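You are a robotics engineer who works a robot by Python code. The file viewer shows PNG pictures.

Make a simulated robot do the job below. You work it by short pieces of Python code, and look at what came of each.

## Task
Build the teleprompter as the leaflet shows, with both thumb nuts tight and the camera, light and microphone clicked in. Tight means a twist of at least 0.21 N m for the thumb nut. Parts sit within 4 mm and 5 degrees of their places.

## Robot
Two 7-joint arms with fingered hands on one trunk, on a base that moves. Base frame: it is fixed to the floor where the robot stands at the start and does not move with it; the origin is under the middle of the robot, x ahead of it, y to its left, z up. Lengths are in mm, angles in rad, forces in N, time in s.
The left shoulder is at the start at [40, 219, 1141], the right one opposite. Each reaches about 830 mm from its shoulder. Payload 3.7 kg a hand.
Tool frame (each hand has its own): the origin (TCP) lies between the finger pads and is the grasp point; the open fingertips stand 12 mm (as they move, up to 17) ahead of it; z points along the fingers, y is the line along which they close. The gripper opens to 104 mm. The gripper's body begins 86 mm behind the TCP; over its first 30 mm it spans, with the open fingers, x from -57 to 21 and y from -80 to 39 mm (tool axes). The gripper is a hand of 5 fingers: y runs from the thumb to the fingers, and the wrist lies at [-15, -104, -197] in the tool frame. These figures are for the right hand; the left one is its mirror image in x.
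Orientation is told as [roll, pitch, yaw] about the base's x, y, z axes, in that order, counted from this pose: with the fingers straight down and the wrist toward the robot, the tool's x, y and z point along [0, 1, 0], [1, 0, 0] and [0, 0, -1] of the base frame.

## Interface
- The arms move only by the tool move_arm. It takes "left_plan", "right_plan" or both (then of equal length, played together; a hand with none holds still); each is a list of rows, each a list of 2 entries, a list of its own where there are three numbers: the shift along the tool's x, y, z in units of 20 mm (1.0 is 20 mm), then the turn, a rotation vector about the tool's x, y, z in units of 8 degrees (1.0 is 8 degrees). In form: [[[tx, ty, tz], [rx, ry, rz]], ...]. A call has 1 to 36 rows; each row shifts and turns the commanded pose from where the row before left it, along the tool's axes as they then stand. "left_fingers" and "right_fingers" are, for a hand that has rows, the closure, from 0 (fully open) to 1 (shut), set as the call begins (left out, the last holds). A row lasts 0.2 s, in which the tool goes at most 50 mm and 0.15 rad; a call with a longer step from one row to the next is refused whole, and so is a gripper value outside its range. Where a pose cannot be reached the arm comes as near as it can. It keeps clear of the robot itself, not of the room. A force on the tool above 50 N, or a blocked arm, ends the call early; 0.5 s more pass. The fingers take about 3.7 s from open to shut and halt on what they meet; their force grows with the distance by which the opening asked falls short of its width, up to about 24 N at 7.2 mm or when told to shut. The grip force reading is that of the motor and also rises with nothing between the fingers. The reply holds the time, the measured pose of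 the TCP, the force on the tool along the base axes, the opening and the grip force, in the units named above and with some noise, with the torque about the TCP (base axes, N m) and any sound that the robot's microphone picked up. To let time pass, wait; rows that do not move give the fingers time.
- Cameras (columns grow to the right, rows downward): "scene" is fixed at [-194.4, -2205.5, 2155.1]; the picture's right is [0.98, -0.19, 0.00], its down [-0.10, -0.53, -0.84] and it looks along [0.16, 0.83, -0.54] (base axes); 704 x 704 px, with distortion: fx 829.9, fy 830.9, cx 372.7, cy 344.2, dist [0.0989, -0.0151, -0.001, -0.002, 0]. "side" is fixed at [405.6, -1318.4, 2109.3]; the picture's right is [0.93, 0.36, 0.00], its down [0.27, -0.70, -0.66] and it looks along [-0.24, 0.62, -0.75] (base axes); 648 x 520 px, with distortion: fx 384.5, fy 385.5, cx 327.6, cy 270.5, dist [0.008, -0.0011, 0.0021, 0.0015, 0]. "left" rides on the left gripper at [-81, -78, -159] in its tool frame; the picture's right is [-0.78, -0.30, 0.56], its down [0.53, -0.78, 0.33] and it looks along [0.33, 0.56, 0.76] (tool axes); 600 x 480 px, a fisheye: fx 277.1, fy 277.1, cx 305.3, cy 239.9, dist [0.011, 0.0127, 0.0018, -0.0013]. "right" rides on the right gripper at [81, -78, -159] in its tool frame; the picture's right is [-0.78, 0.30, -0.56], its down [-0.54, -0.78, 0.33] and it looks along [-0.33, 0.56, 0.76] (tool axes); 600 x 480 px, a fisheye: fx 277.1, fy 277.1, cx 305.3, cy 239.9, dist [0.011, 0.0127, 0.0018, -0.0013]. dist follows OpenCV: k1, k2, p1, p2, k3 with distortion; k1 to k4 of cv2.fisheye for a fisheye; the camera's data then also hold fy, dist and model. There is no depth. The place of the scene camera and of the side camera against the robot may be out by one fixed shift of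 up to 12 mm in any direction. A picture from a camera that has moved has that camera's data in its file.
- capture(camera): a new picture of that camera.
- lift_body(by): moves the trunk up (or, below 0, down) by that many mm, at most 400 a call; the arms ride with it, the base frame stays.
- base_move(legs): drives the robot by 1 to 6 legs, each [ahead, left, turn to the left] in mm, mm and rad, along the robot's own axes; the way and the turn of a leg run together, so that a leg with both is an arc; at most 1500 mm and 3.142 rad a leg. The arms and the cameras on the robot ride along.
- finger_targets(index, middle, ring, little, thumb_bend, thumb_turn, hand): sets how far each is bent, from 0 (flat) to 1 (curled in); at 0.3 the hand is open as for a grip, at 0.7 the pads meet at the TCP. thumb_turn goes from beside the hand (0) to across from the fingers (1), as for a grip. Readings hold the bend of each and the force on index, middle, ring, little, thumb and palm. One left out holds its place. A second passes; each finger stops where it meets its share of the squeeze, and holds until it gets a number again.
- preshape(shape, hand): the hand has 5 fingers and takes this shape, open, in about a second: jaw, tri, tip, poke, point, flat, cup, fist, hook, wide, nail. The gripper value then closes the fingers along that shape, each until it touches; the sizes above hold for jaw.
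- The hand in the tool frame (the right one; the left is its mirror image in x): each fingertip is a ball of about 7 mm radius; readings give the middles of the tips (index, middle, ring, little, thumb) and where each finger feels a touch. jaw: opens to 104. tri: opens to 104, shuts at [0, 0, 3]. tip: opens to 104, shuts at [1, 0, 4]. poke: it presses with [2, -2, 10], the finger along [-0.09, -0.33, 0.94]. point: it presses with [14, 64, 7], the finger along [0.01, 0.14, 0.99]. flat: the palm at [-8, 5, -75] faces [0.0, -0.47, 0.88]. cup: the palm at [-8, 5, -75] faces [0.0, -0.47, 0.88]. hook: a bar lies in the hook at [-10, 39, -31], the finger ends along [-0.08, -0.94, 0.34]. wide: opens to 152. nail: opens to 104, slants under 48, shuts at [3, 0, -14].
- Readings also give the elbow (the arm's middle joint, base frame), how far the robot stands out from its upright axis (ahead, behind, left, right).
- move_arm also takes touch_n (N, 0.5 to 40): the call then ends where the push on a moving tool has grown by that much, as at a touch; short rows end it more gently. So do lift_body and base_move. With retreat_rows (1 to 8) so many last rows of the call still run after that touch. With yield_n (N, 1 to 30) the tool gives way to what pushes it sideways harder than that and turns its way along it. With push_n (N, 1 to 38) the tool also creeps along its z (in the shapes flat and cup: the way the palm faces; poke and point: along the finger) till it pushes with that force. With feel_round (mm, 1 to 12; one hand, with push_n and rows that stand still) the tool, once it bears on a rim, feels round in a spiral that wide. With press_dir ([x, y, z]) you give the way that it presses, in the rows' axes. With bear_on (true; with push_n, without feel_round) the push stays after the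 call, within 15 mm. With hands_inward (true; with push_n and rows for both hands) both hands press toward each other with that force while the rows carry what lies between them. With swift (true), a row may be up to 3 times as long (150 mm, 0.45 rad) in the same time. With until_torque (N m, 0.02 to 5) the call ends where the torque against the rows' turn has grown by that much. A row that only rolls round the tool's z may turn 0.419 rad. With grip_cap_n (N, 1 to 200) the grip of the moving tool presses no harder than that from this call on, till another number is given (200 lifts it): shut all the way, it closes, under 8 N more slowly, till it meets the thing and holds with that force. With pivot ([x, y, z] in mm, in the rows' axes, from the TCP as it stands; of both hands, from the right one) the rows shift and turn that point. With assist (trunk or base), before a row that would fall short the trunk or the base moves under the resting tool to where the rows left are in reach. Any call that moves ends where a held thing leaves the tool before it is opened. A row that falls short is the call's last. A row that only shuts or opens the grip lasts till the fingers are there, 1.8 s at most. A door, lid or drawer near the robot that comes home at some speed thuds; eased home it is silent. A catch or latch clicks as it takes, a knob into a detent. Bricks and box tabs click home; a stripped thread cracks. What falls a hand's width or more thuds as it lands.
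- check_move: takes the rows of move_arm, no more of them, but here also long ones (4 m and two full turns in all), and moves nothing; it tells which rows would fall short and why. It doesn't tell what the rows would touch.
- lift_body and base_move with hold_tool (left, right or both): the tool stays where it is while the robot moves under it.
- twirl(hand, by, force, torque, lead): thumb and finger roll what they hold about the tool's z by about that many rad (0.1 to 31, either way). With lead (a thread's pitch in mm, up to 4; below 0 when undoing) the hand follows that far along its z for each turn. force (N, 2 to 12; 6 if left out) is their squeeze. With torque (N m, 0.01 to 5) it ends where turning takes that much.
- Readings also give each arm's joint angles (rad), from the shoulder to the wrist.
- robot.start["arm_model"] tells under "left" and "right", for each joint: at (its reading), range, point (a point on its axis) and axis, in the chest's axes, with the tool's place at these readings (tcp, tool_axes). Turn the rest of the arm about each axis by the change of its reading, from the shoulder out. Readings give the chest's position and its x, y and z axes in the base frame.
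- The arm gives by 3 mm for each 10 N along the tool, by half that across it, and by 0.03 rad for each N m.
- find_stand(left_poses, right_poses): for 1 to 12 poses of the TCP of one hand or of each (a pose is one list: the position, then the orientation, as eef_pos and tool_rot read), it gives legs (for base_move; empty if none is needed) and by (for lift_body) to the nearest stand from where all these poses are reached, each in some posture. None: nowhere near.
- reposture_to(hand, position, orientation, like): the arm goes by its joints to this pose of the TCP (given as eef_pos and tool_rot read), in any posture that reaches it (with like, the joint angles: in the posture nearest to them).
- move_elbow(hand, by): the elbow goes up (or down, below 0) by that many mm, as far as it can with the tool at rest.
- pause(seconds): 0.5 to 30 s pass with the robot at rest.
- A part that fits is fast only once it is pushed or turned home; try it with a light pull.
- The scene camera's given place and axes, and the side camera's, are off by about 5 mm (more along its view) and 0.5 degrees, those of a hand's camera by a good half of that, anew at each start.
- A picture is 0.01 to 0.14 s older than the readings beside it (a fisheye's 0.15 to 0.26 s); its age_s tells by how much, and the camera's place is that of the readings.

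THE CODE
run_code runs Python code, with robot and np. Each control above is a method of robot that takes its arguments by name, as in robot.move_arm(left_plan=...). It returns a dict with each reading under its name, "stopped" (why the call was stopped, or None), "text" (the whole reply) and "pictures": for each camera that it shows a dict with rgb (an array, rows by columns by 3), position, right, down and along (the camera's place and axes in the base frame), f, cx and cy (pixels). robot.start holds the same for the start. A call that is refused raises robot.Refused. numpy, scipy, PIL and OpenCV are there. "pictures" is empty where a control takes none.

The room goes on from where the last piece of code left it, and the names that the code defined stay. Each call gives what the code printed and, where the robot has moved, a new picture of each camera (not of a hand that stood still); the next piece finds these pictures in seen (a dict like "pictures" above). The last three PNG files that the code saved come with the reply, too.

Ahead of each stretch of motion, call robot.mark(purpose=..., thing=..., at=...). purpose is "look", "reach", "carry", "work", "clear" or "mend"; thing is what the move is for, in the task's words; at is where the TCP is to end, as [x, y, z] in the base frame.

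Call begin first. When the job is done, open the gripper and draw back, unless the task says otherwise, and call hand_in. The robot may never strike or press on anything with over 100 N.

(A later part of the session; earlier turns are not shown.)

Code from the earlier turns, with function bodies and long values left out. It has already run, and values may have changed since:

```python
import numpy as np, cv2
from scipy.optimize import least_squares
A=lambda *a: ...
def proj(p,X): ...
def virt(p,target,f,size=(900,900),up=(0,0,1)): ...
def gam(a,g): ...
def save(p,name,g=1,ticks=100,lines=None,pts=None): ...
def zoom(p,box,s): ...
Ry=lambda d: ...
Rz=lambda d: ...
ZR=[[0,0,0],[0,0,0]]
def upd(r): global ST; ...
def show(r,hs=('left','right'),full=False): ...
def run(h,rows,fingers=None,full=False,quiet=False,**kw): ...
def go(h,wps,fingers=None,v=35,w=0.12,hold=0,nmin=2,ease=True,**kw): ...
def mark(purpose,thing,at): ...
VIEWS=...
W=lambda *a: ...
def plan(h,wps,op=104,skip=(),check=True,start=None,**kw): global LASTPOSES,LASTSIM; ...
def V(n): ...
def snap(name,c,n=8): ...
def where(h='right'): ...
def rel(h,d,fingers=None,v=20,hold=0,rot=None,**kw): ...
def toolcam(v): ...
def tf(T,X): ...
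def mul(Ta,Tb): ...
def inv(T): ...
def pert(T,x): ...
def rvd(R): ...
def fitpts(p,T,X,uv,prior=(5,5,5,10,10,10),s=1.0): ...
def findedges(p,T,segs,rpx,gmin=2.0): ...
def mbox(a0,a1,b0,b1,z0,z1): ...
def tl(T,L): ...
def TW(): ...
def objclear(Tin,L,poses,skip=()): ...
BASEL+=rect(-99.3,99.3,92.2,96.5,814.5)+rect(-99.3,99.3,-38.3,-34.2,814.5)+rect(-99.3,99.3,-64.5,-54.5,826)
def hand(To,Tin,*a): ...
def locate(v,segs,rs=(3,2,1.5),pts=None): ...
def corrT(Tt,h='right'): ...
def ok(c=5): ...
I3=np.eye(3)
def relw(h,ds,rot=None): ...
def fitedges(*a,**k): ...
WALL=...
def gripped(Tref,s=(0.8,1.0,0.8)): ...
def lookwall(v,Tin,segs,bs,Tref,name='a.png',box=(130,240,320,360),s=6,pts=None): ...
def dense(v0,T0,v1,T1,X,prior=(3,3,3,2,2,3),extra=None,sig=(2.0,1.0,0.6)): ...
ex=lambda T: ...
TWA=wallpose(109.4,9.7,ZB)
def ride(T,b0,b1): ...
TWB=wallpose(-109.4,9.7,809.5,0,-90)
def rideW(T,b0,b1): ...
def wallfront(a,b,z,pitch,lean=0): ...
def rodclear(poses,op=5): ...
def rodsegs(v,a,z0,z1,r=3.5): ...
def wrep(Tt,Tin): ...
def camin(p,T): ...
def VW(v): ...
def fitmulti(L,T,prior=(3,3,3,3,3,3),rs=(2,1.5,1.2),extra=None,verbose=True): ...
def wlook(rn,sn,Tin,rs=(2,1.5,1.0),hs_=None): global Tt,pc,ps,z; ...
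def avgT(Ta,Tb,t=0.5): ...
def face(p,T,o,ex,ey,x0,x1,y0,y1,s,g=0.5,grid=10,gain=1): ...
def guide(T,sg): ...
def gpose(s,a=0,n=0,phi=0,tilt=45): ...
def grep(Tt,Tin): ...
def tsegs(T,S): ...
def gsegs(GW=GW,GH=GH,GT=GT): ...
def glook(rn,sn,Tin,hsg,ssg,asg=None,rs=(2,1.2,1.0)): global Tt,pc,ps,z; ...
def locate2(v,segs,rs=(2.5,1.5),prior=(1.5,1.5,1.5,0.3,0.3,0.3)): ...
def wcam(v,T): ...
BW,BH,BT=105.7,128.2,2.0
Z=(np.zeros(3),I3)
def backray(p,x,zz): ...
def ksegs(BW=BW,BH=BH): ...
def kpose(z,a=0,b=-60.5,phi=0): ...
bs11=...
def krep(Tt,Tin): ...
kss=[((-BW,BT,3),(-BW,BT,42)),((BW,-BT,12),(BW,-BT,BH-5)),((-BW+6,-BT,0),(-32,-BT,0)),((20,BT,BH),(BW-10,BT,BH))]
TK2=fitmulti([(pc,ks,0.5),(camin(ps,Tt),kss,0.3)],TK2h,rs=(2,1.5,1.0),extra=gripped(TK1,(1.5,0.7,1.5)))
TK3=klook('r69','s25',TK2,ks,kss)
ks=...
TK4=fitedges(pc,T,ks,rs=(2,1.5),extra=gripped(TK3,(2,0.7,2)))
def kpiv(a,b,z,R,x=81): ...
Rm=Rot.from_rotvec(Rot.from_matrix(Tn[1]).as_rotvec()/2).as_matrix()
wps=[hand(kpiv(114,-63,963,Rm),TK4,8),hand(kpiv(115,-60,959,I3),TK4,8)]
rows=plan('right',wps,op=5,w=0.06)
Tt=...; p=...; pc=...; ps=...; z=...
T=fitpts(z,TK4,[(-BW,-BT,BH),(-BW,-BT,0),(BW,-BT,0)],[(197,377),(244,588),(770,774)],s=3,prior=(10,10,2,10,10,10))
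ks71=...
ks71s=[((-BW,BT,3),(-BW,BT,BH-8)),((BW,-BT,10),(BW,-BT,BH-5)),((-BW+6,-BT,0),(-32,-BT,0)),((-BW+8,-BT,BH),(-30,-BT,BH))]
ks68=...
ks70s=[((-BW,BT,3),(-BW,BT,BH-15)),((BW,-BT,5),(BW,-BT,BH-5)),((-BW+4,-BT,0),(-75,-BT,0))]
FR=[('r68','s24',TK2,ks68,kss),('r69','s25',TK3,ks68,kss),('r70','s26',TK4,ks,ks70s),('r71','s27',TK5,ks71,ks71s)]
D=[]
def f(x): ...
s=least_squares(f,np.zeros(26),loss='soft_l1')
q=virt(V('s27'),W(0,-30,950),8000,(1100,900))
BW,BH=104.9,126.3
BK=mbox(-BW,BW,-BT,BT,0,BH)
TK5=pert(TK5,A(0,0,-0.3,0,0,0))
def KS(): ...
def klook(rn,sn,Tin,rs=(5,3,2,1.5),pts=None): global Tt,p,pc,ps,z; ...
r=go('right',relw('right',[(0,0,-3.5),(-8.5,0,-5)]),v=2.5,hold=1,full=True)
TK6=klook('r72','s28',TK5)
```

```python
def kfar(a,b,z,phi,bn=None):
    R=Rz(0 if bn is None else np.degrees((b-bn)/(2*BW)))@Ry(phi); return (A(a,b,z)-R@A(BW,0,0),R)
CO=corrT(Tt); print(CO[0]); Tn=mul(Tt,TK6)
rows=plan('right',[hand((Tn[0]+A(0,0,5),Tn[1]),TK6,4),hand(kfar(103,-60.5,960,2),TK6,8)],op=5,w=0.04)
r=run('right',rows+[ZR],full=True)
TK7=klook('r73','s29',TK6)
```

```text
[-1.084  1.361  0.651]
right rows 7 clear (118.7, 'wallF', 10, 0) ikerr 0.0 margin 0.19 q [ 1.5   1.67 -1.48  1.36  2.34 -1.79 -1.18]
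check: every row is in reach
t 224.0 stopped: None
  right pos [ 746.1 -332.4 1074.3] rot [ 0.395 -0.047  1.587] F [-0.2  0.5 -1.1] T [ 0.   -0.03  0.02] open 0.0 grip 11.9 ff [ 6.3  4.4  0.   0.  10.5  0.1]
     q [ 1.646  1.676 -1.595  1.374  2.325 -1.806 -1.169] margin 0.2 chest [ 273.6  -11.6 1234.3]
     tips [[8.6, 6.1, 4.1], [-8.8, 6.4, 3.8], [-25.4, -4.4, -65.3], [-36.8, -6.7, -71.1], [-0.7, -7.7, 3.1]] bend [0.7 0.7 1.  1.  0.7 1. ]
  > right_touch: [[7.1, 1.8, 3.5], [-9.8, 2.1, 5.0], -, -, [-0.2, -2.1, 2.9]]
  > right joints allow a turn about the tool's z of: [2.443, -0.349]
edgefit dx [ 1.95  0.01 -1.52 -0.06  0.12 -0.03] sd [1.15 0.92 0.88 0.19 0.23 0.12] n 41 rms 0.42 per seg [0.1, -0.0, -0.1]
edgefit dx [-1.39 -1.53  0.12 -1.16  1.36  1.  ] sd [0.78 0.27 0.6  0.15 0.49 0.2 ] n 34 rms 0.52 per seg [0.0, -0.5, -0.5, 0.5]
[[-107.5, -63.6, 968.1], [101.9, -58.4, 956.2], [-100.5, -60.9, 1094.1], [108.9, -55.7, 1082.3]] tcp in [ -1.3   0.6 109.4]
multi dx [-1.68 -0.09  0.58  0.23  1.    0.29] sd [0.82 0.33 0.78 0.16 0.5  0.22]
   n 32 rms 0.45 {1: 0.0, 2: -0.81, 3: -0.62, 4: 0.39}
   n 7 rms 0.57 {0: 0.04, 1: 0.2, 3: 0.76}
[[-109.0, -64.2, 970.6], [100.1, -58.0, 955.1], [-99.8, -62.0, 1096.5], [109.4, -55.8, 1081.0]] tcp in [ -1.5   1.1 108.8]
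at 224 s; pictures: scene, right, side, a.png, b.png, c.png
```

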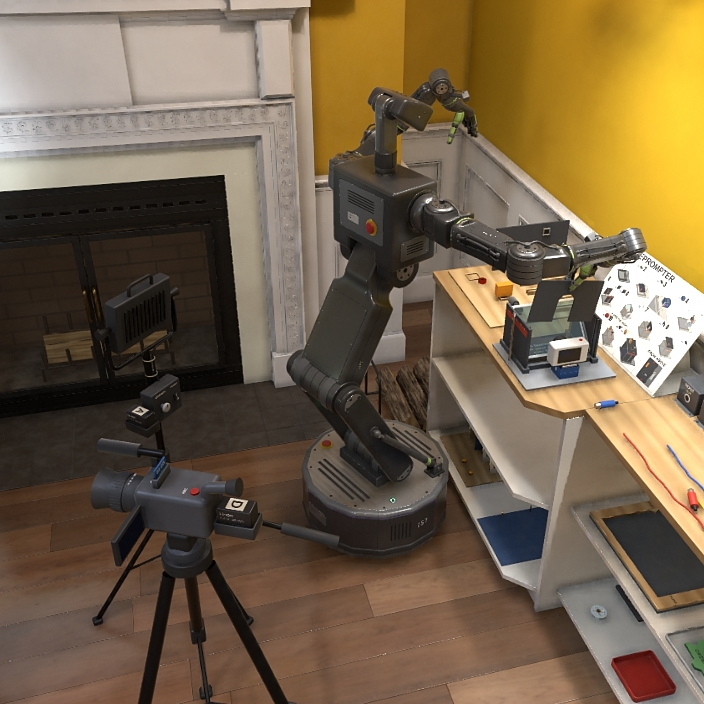

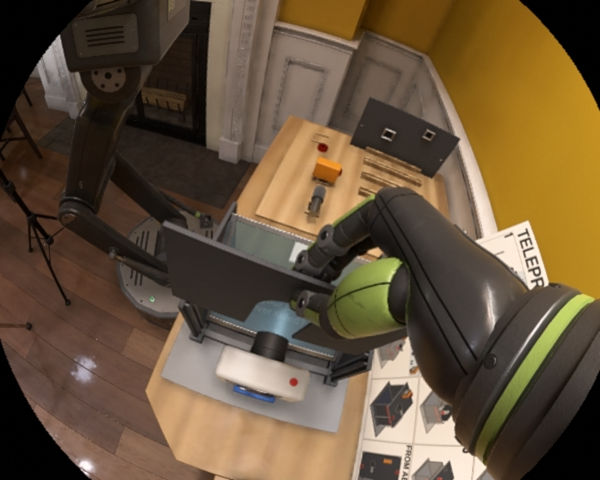

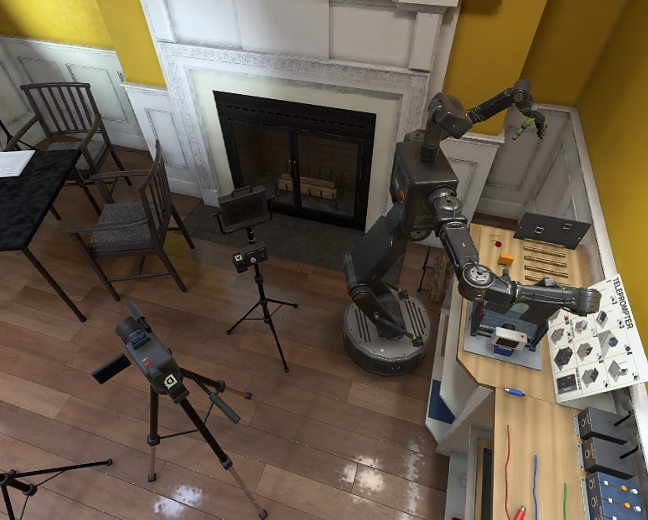

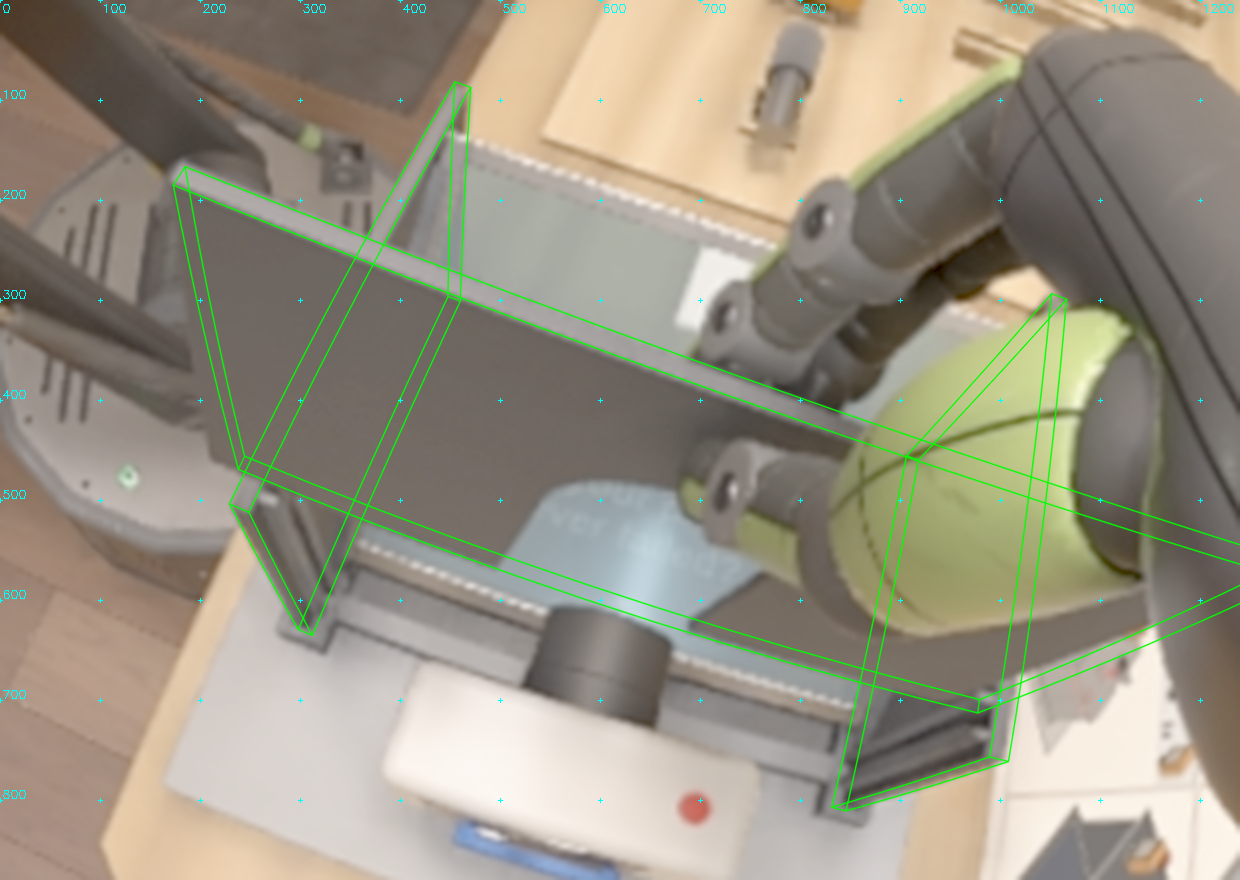

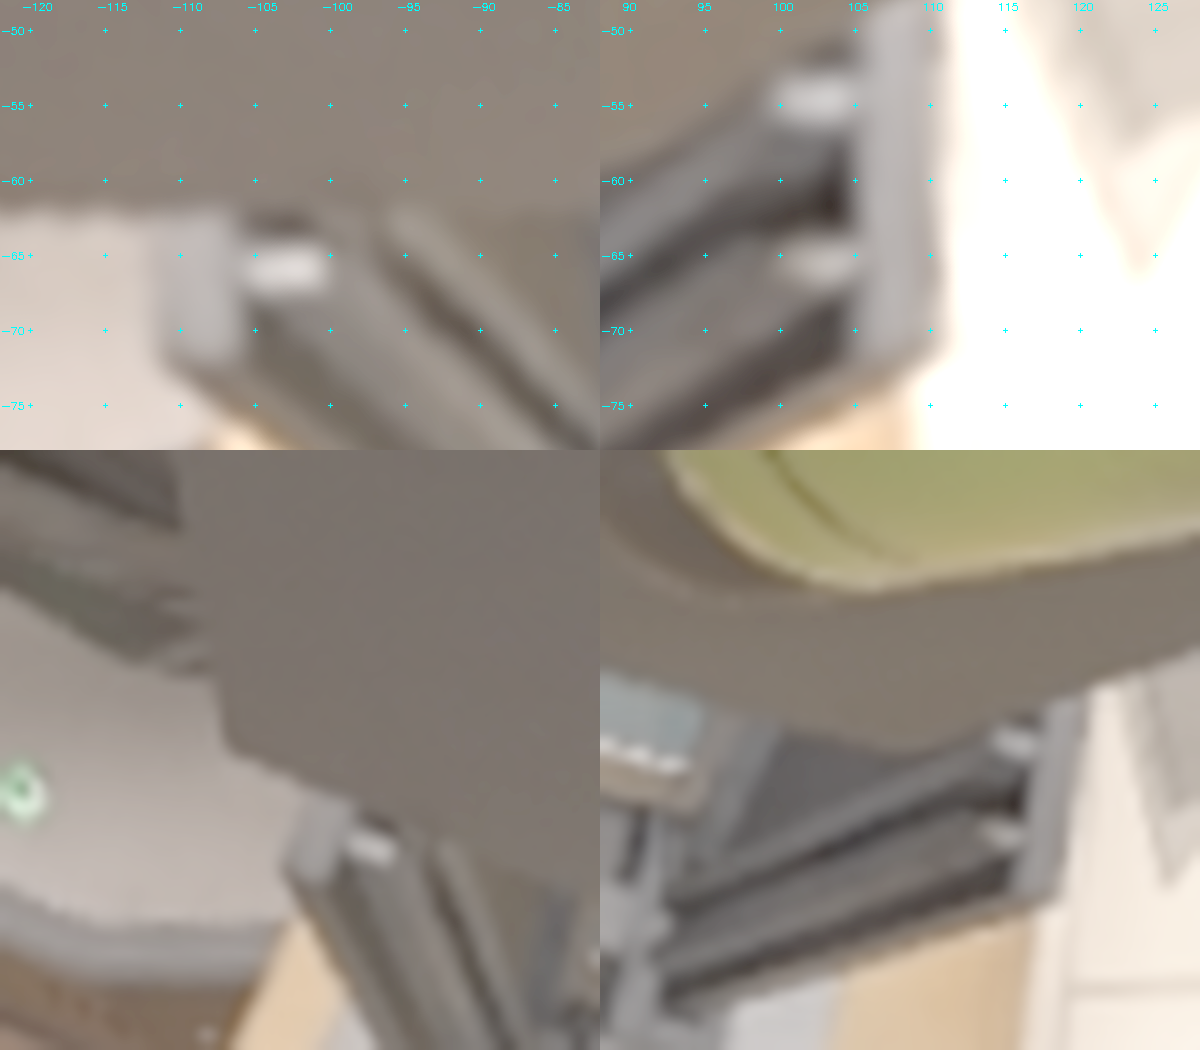

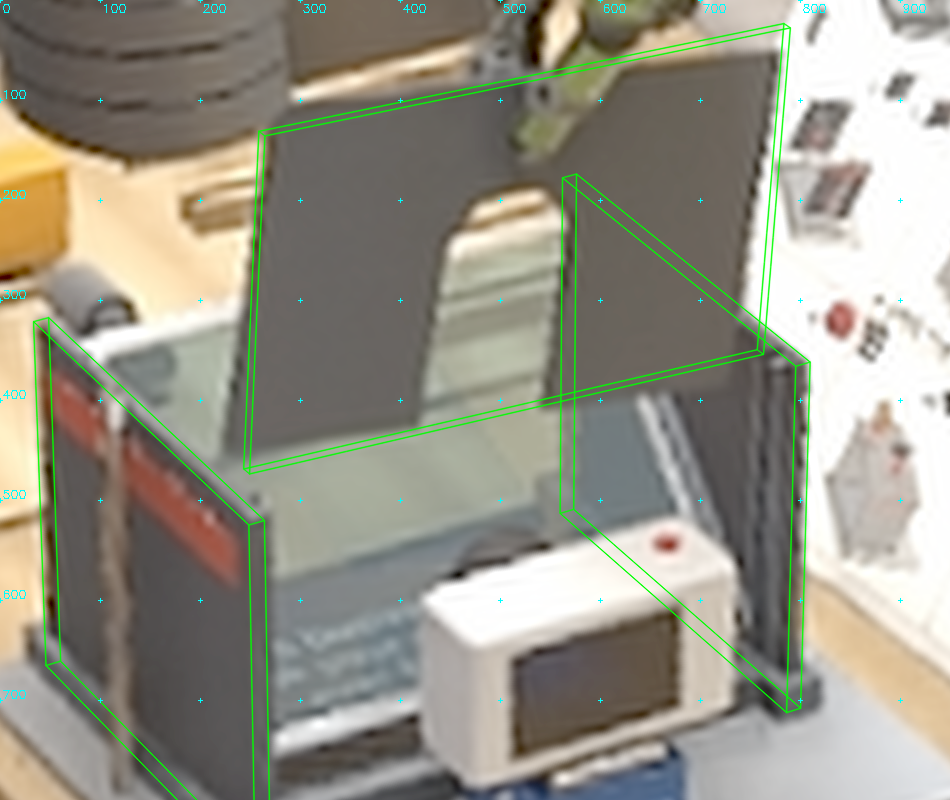

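```python
T=fitpts(z,TK7,[(-BW,-BT,BH),(-BW,-BT,0),(BW,-BT,0),(0,0,110)],[(168,176),(212,459),(945,703),proj(z,A(0,-1,0))],s=3,prior=(20,10,10,10,10,10))
TK7=klook('r73','s29',T,rs=(3,2,1.5))
r=upd(robot.pause(seconds=0.6))
TK8=klook('r74','s30',TK7,rs=(3,2,1.5))
```

```text
dx [-6.79  0.71 -2.25 -0.12  2.89  0.94] res [-0.5  0.8  0.3 -0.5 -0.5  0.9  0.7 -1.1]
edgefit dx [ 1.95  0.01 -1.52 -0.06  0.12 -0.03] sd [1.15 0.92 0.88 0.19 0.23 0.12] n 41 rms 0.42 per seg [0.1, -0.0, -0.1]
edgefit dx [ 0.26 -0.65  1.15 -0.01  0.33  0.55] sd [0.34 0.2  0.41 0.13 0.35 0.16] n 39 rms 0.33 per seg [-0.1, -0.0, 0.0, -0.3, 0.1]
[[-114.8, -66.9, 975.8], [92.9, -55.5, 948.5], [-98.5, -64.2, 1101.1], [109.2, -52.8, 1073.7]] tcp in [ -1.2   0.8 110. ]
multi dx [-1.12  0.26  0.18  0.24  0.16 -0.1 ] sd [0.37 0.21 0.4  0.13 0.28 0.13]
   n 36 rms 0.26 {0: -0.45, 1: -0.02, 2: -0.22, 3: -0.33, 4: -0.06}
   n 12 rms 0.53 {0: 0.17, 1: 0.41, 2: 0.85, 3: -0.15}
[[-115.9, -66.6, 976.4], [91.7, -55.5, 948.6], [-99.2, -64.3, 1101.6], [108.4, -53.2, 1073.8]] tcp in [ -0.4   1.  109.8]
edgefit dx [ 0.72 -0.18 -1.43 -0.04  0.01 -0.03] sd [0.99 0.91 0.85 0.19 0.2  0.12] n 40 rms 0.36 per seg [0.1, -0.0, -0.1]
edgefit dx [-1.62  0.59 -0.21  0.27  1.31  0.2 ] sd [0.3  0.17 0.4  0.11 0.33 0.14] n 42 rms 0.15 per seg [-0.1, -0.0, 0.1, -0.0, -0.0]
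[[-118.6, -66.1, 979.8], [88.2, -54.4, 946.5], [-98.7, -64.4, 1104.5], [108.1, -52.6, 1071.2]] tcp in [ -1.3   0.9 110. ]
multi dx [ 0.05 -0.11  0.31  0.04  0.29  0.13] sd [0.27 0.16 0.36 0.1  0.25 0.1 ]
   n 42 rms 0.15 {0: -0.03, 1: -0.01, 2: 0.15, 3: 0.07, 4: -0.07}
   n 14 rms 0.23 {0: -0.05, 1: -0.16, 2: -0.05, 3: 0.35}
[[-118.4, -66.5, 980.6], [88.2, -54.3, 946.3], [-97.8, -64.8, 1105.2], [108.8, -52.6, 1070.9]] tcp in [ -1.9   1.1 109.7]
at 225 s; pictures: scene, side, a.png, b.png, c.png
```

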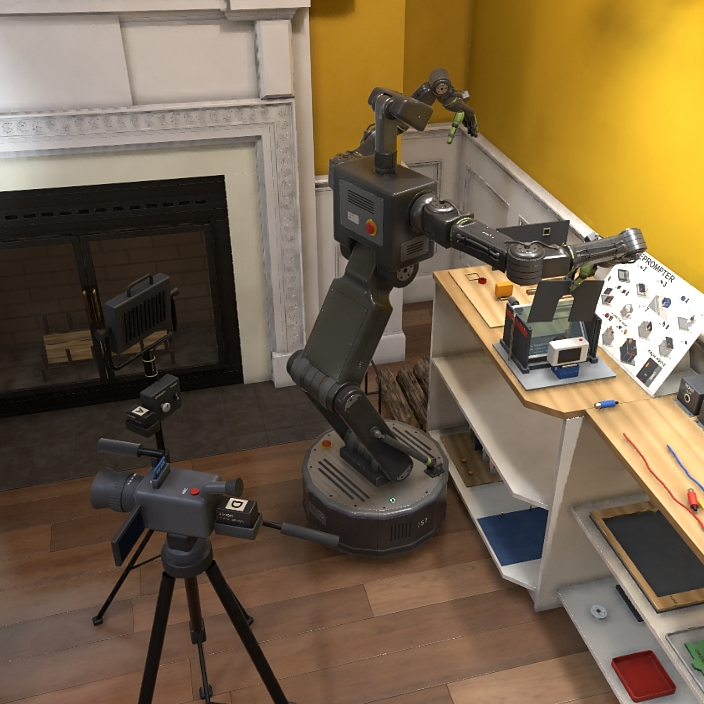

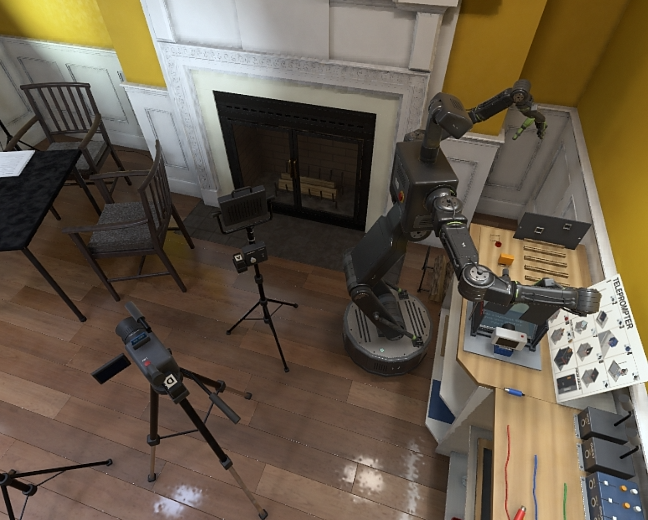

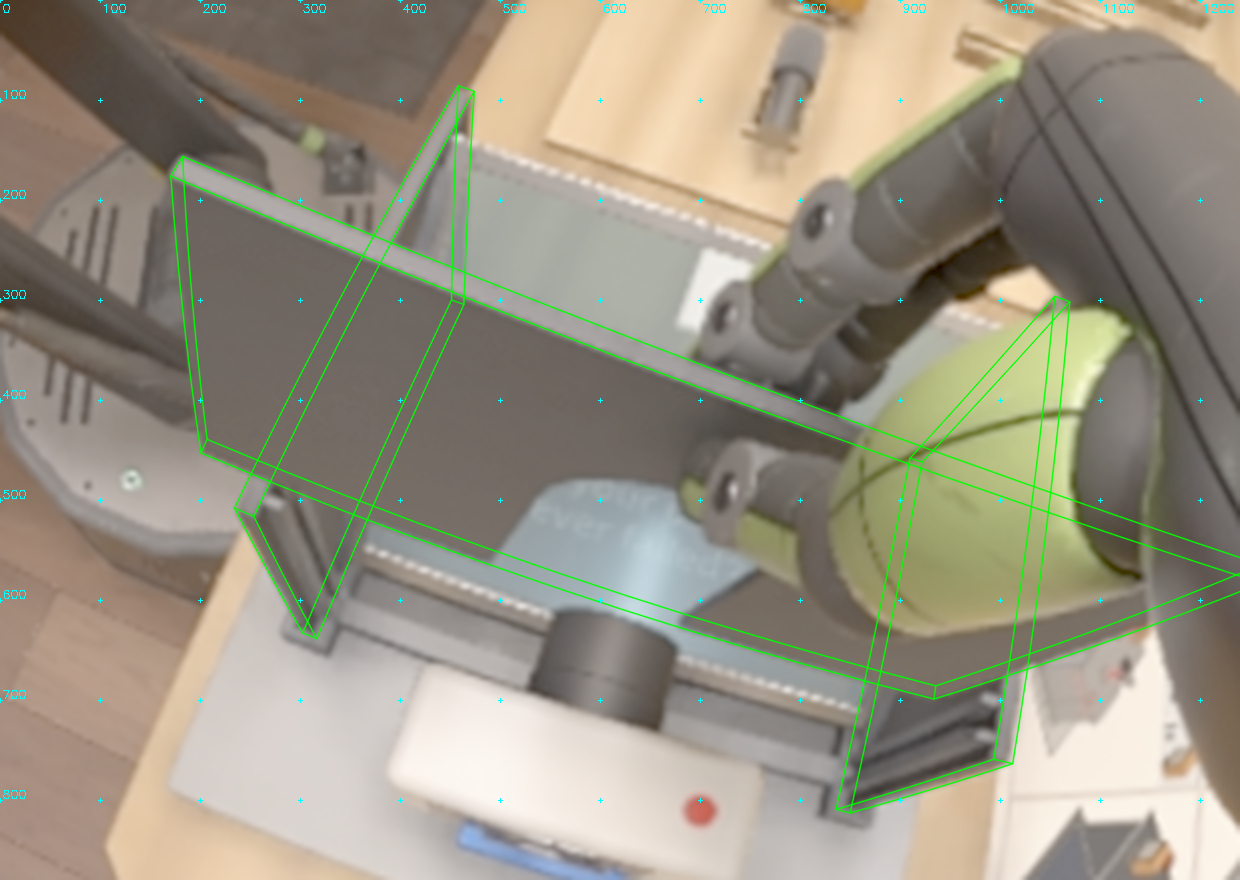

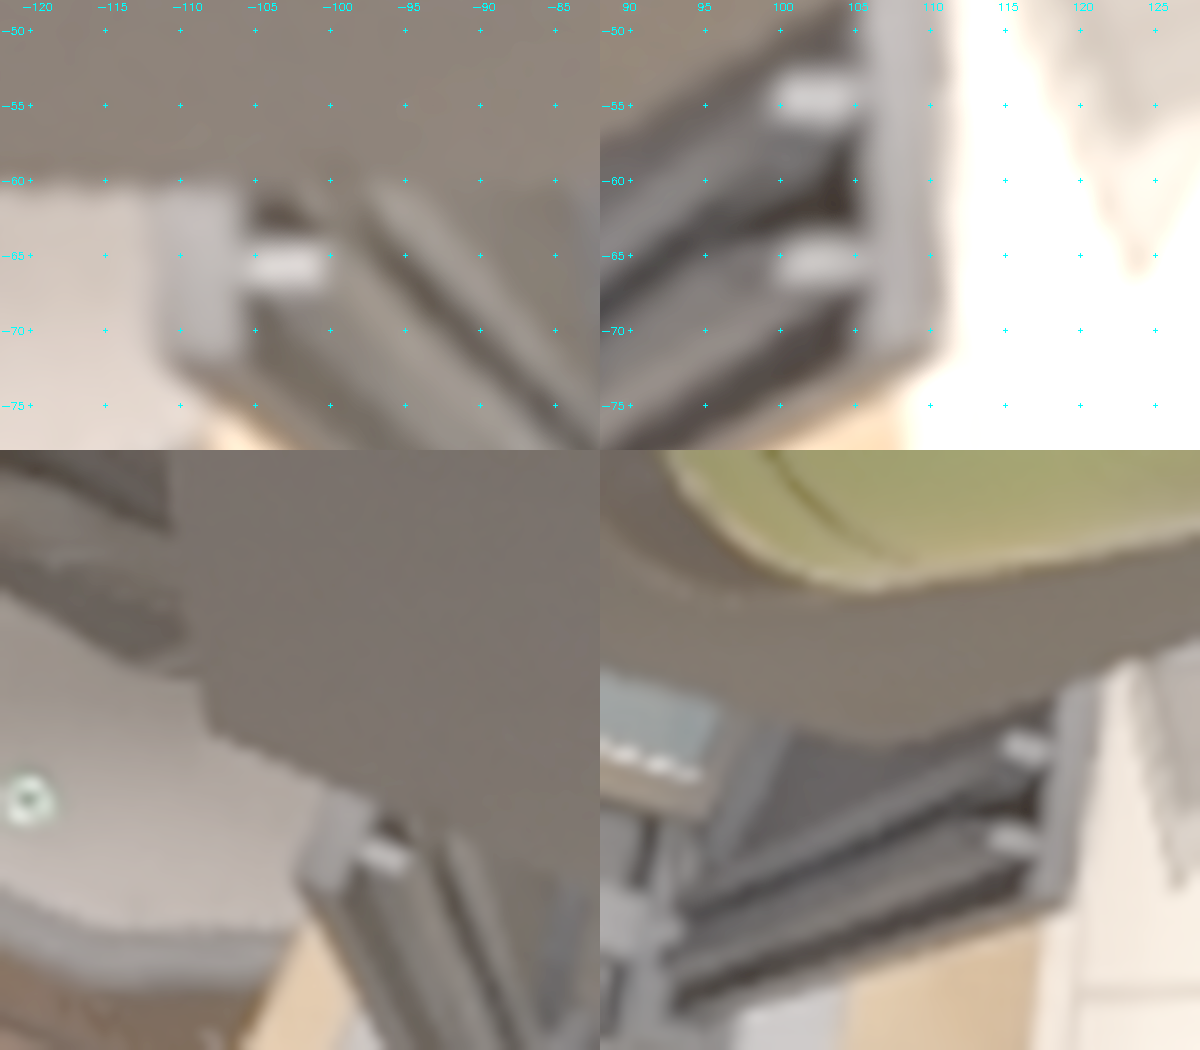

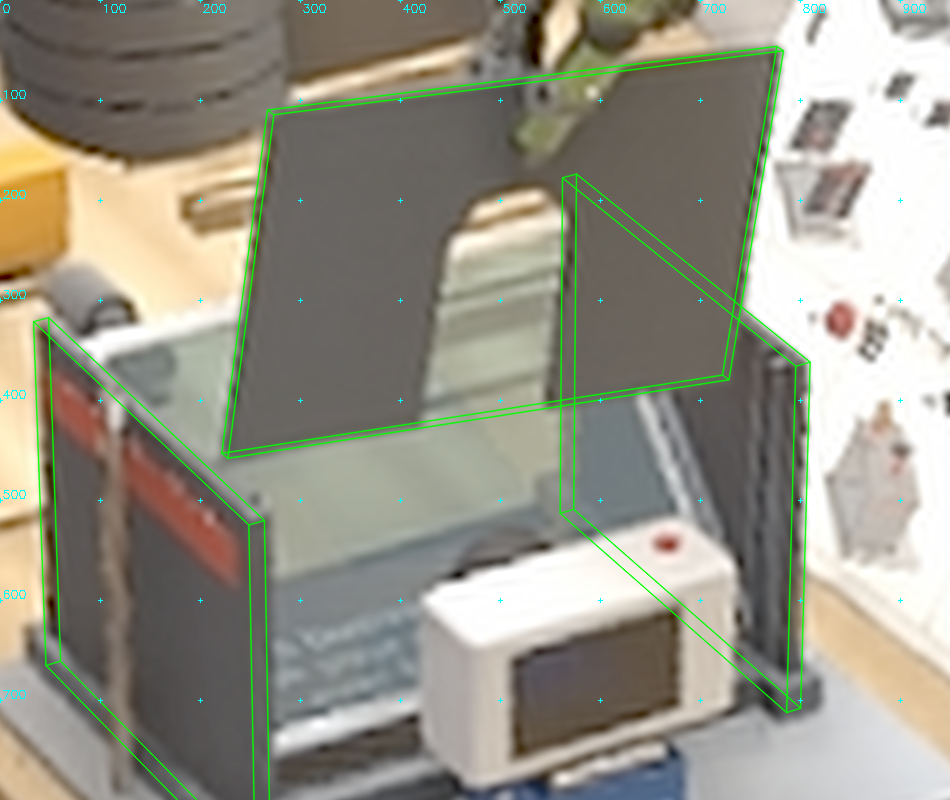

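```python
CO=corrT(Tt); Tn=mul(Tt,TK8)
rows=plan('right',[hand(kpose(965,0,-60.2,-1),TK8,6)],op=5,w=0.05); print(objclear(TK8,BK,LASTPOSES))
r=run('right',rows+[ZR]*2,full=True)
def kfind(rn,Tin):
    pc=toolcam(rn); best=None; piv=(A(-1,1,106),I3); ks,_=KS()
    for dphi in np.arange(-4,14,1.5):
        for dtw in (-5,-2.5,0,2.5,5):
            T=mul(mul(Tin,piv),mul((np.zeros(3),Rz(dtw)@Ry(dphi)),inv(piv)))
            try:
                T=fitedges(pc,T,ks,prior=(8,8,3,5,5,5),rs=(3,1.5),extra=gripped(TK5,(0.7,0.7,0.5)),verbose=False); X,U,N,si=findedges(pc,T,ks,1.0); sc=(np.abs(((proj(pc,tf(T,X))-U)*N).sum(1))<0.4).sum()
            except Exception: continue
            if best is None or sc>best[0]: best=(sc,T)
    print('score',best[0],'change',rvd(Tin[1].T@best[1][1]).round(1),'vs first',rvd(TK3[1].T@best[1][1]).round(1)); return best[1]
snap('r75','right'); snap('s31','scene'); TK9=klook('r75','s31',kfind('r75',TK8),rs=(2,1.5))
```

```text
right rows 6 clear (137.8, 'wallF', 10, 0) ikerr 0.0 margin 0.21 q [ 1.57  1.81 -1.49  1.53  2.31 -1.64 -1.21]
check: every row is in reach
object clear {'wallF': (4.6, 2), 'wallN': (10.6, 5)}
4.6
t 226.3 stopped: None
  right pos [ 739.5 -334.3 1075. ] rot [ 0.219 -0.076  1.535] F [ 1.  -0.7 -0.6] T [ 0.01 -0.01 -0.02] open 0.0 grip 12.0 ff [ 6.3  4.2  0.1  0.  10.6  0. ]
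     q [ 1.672  1.819 -1.564  1.536  2.293 -1.663 -1.196] margin 0.34 chest [ 273.3  -11.7 1234.3]
     tips [[8.6, 6.1, 4.1], [-8.8, 6.4, 3.8], [-25.4, -4.4, -65.3], [-36.8, -6.7, -71.1], [-0.7, -7.7, 3.1]] bend [0.7 0.7 1.  1.  0.7 1. ]
  > left_mean force: [-0.01, -0.11, 0.34]
  > right_mean force: [0.25, -0.09, -0.63]
  > right_touch: [[8.5, 1.7, 4.0], [-9.5, 2.1, 3.5], -, -, [0.6, -1.2, 3.6]]
  > right joints allow a turn about the tool's z of: [2.618, -0.524]




























































score 36 change [-0.2  0.1 -0.2] vs first [ -1.8 -14.4   1.8]
edgefit dx [-0.22  0.85 -1.3  -0.1  -0.1  -0.14] sd [0.99 0.97 0.85 0.21 0.19 0.11] n 41 rms 0.35 per seg [0.1, 0.0, -0.1]
edgefit dx [ 0.14  0.07 -0.12  0.    0.06  0.02] sd [0.33 0.19 0.46 0.12 0.32 0.14] n 39 rms 0.18 per seg [-0.2, -0.0, 0.2, -0.0, -0.2]
[[-107.4, -59.5, 963.8], [102.4, -61.2, 965.8], [-108.6, -59.6, 1090.1], [101.2, -61.2, 1092.1]] tcp in [ -0.9   0.8 110.2]
multi dx [ 0.26 -0.1   0.13 -0.    0.41  0.21] sd [0.27 0.17 0.35 0.1  0.25 0.11]
   n 40 rms 0.24 {0: 0.07, 1: 0.0, 2: 0.22, 3: 0.12, 4: -0.17}
   n 15 rms 0.12 {0: -0.18, 1: -0.05, 2: -0.06, 3: 0.03}
[[-107.1, -60.0, 964.6], [102.7, -60.9, 965.2], [-107.5, -60.1, 1090.9], [102.3, -61.0, 1091.5]] tcp in [ -2.    0.9 110.1]
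at 226 s; pictures: scene, right, side, a.png, b.png, c.png
```

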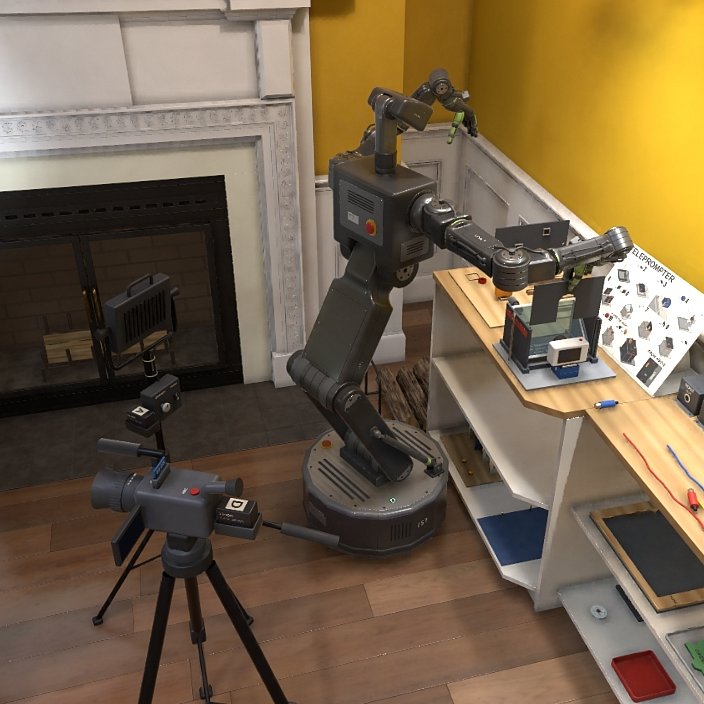

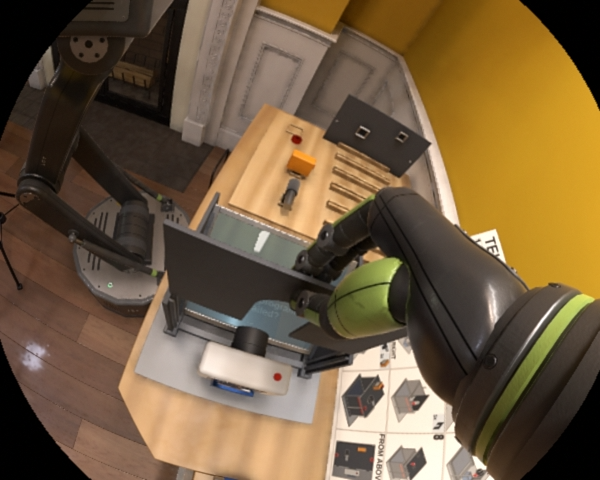

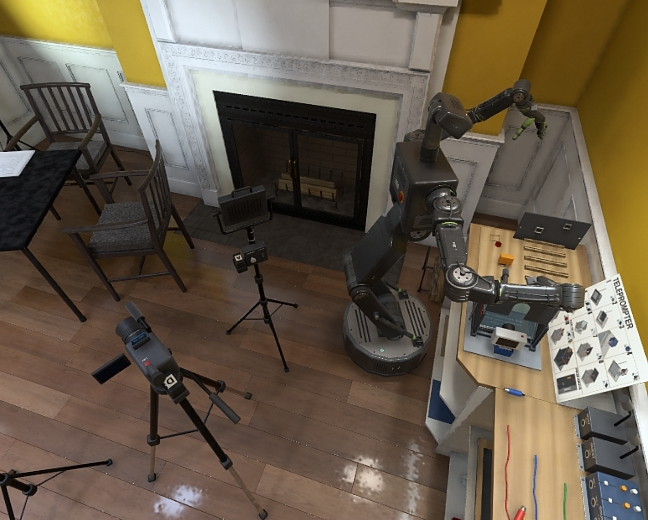

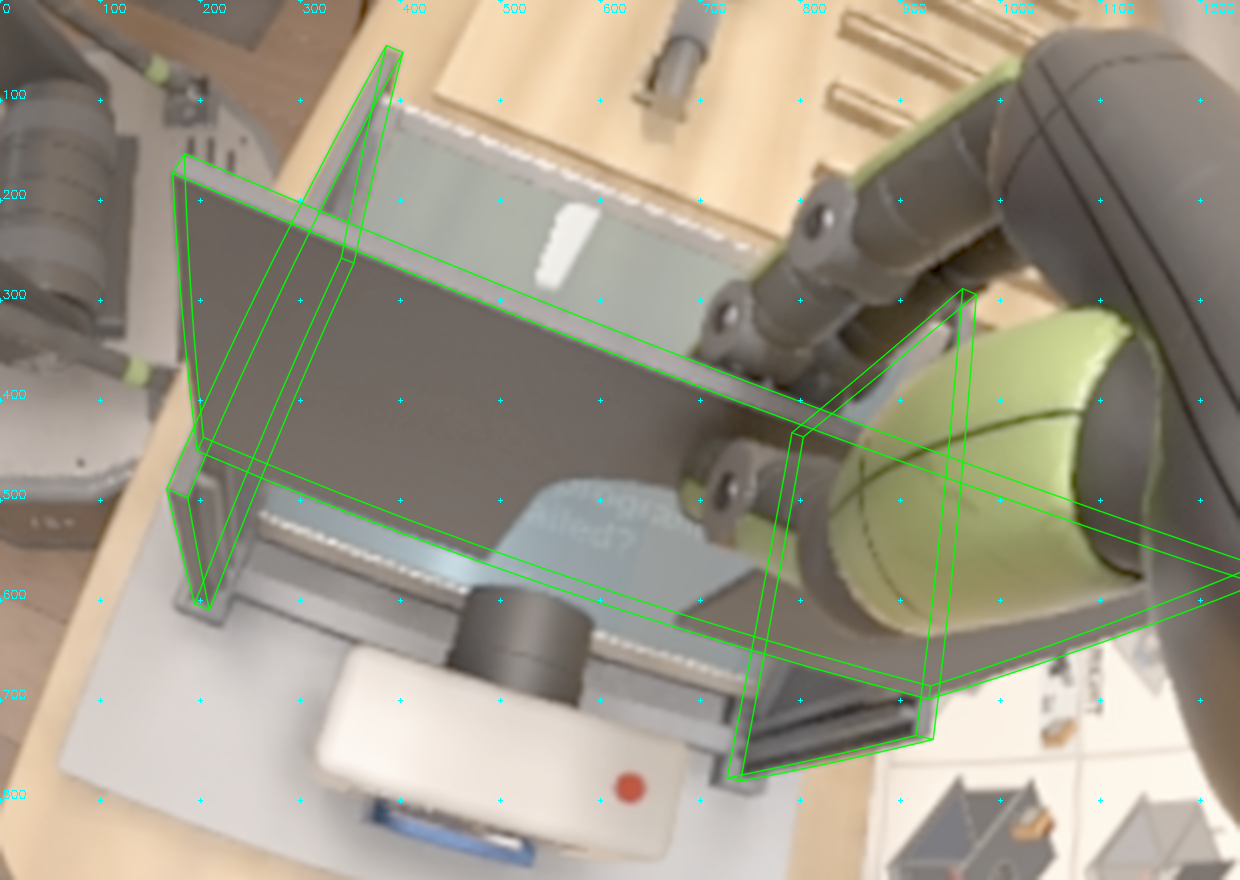

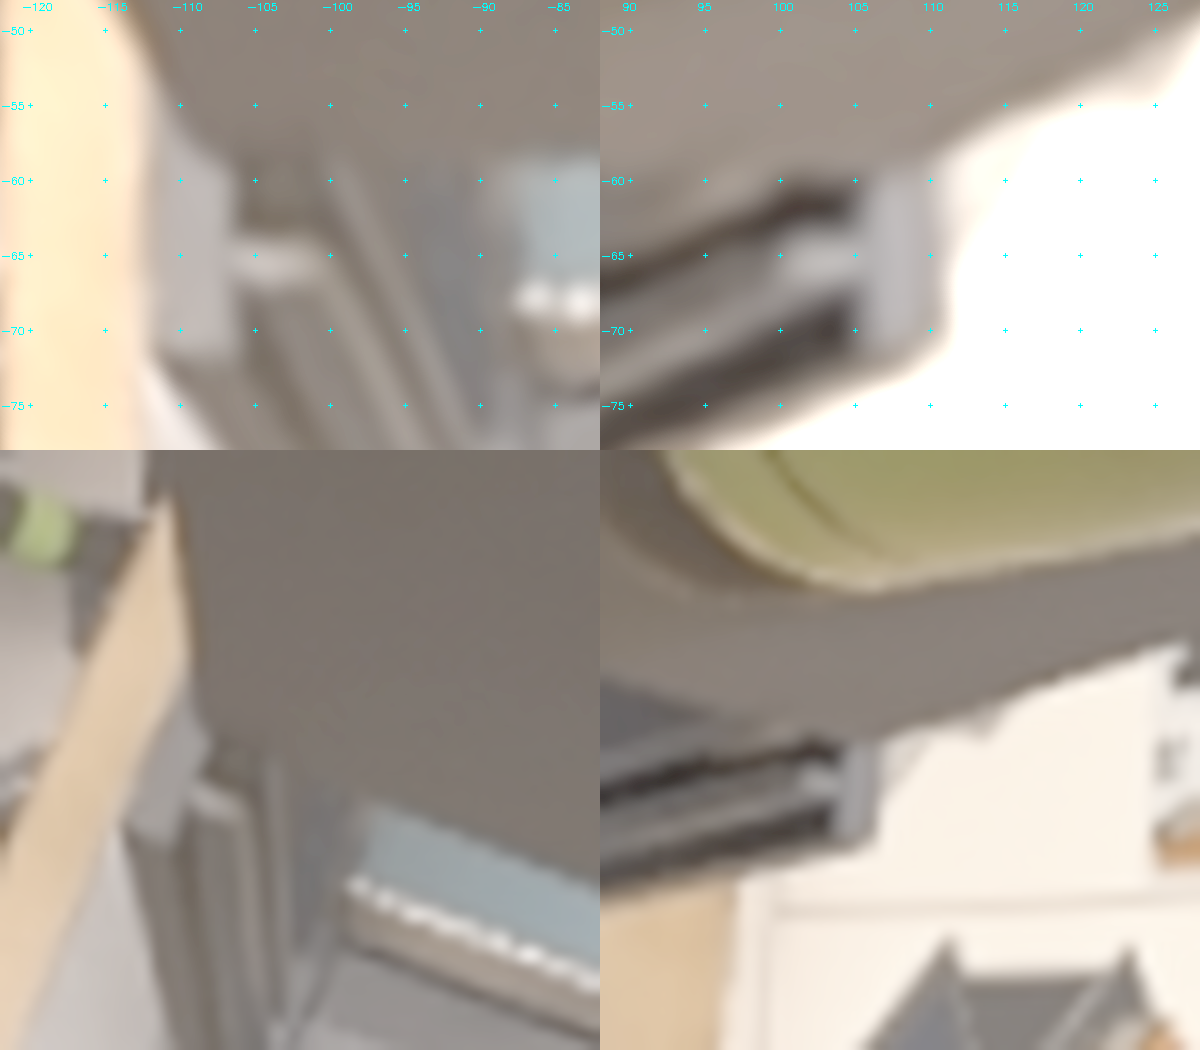

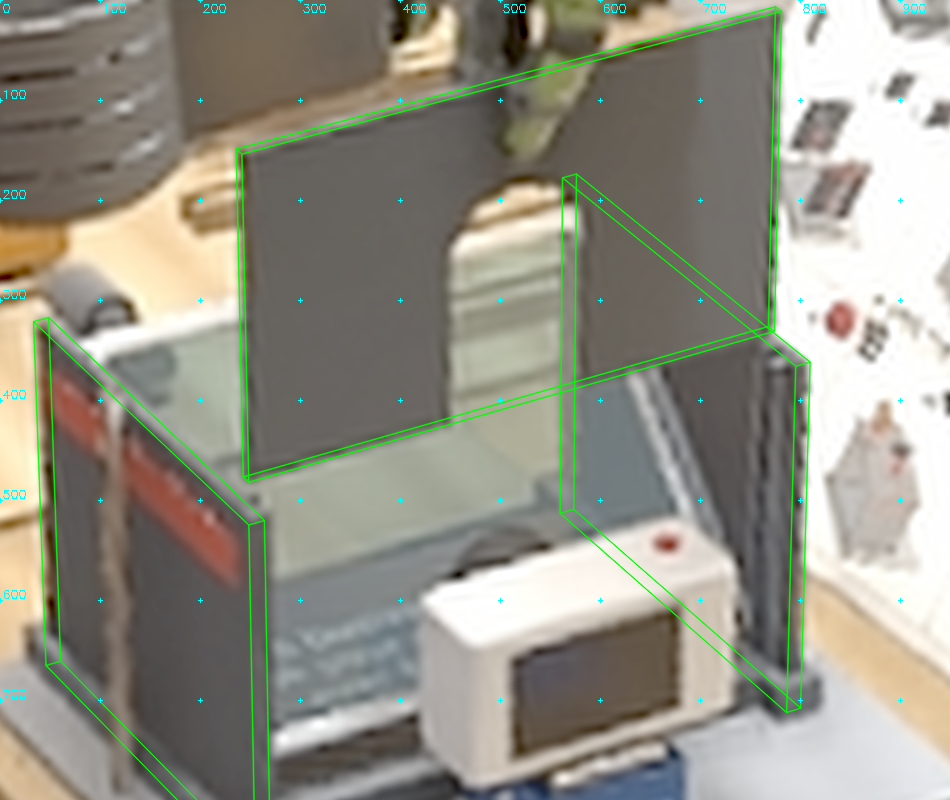

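```python
CO=corrT(Tt); mark('carry','back panel',hand(kpose(825),TK9)[0])
rows=plan('right',[hand(kfar(102.8,-60,958,2),TK9,4),hand(kfar(102.8,-60,952,2),TK9,3),hand(kfar(105.6,-60,951,2),TK9,2)],op=5,w=0.03)
r=run('right',rows+[ZR],full=True)
snap('r76','right'); snap('s32','scene'); TK10=klook('r76','s32',TK9,rs=(3,2,1.5))
```

```text
right rows 7 clear (130.1, 'wallF', 10, 6) ikerr 0.0 margin 0.34 q [ 1.55  1.76 -1.52  1.47  2.33 -1.65 -1.23]
check: every row is in reach
t 228.0 stopped: None
  right pos [ 748.6 -332.6 1065.5] rot [ 0.256 -0.067  1.532] F [ 1.  -1.  -0.8] T [-0.01  0.02  0.01] open 0.0 grip 11.8 ff [ 6.   4.2  0.   0.  10.4  0. ]
     q [ 1.649  1.775 -1.588  1.485  2.304 -1.66  -1.206] margin 0.35 chest [ 273.4  -11.6 1234.3]
     tips [[9.2, 5.2, 4.0], [-8.8, 6.4, 3.8], [-25.4, -4.4, -65.3], [-36.8, -6.7, -71.1], [-0.7, -7.7, 3.1]] bend [0.7 0.7 1.  1.  0.7 1. ]
  > right_touch: [[8.1, 0.8, 4.9], [-9.1, 2.1, 4.2], -, -, [0.2, -3.2, 4.1]]
  > right joints allow a turn about the tool's z of: [2.618, -0.524]
edgefit dx [ 0.34 -0.19 -1.63  0.04 -0.03  0.01] sd [0.96 0.9  0.83 0.2  0.19 0.11] n 43 rms 0.36 per seg [-0.0, -0.0, -0.1]
edgefit dx [-0.88  0.24 -0.19  0.24  0.22  0.33] sd [0.29 0.17 0.43 0.11 0.34 0.14] n 42 rms 0.13 per seg [-0.1, -0.0, 0.1, -0.0, -0.1]
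[[-104.3, -59.1, 958.2], [105.4, -58.5, 950.3], [-99.5, -59.6, 1084.4], [110.1, -58.9, 1076.5]] tcp in [ -1.5   1.1 110.2]
multi dx [-0.03 -0.11  0.31  0.04  0.23  0.09] sd [0.26 0.16 0.35 0.09 0.24 0.1 ]
   n 42 rms 0.13 {0: -0.09, 1: -0.04, 2: 0.14, 3: 0.04, 4: -0.05}
   n 16 rms 0.34 {0: 0.01, 1: -0.08, 2: -0.17, 3: 0.73}
[[-104.3, -59.4, 958.9], [105.3, -58.4, 950.1], [-99.0, -59.9, 1085.1], [110.6, -58.9, 1076.3]] tcp in [ -1.9   1.3 109.9]
at 228 s; pictures: scene, right, side, a.png, b.png, c.png
```

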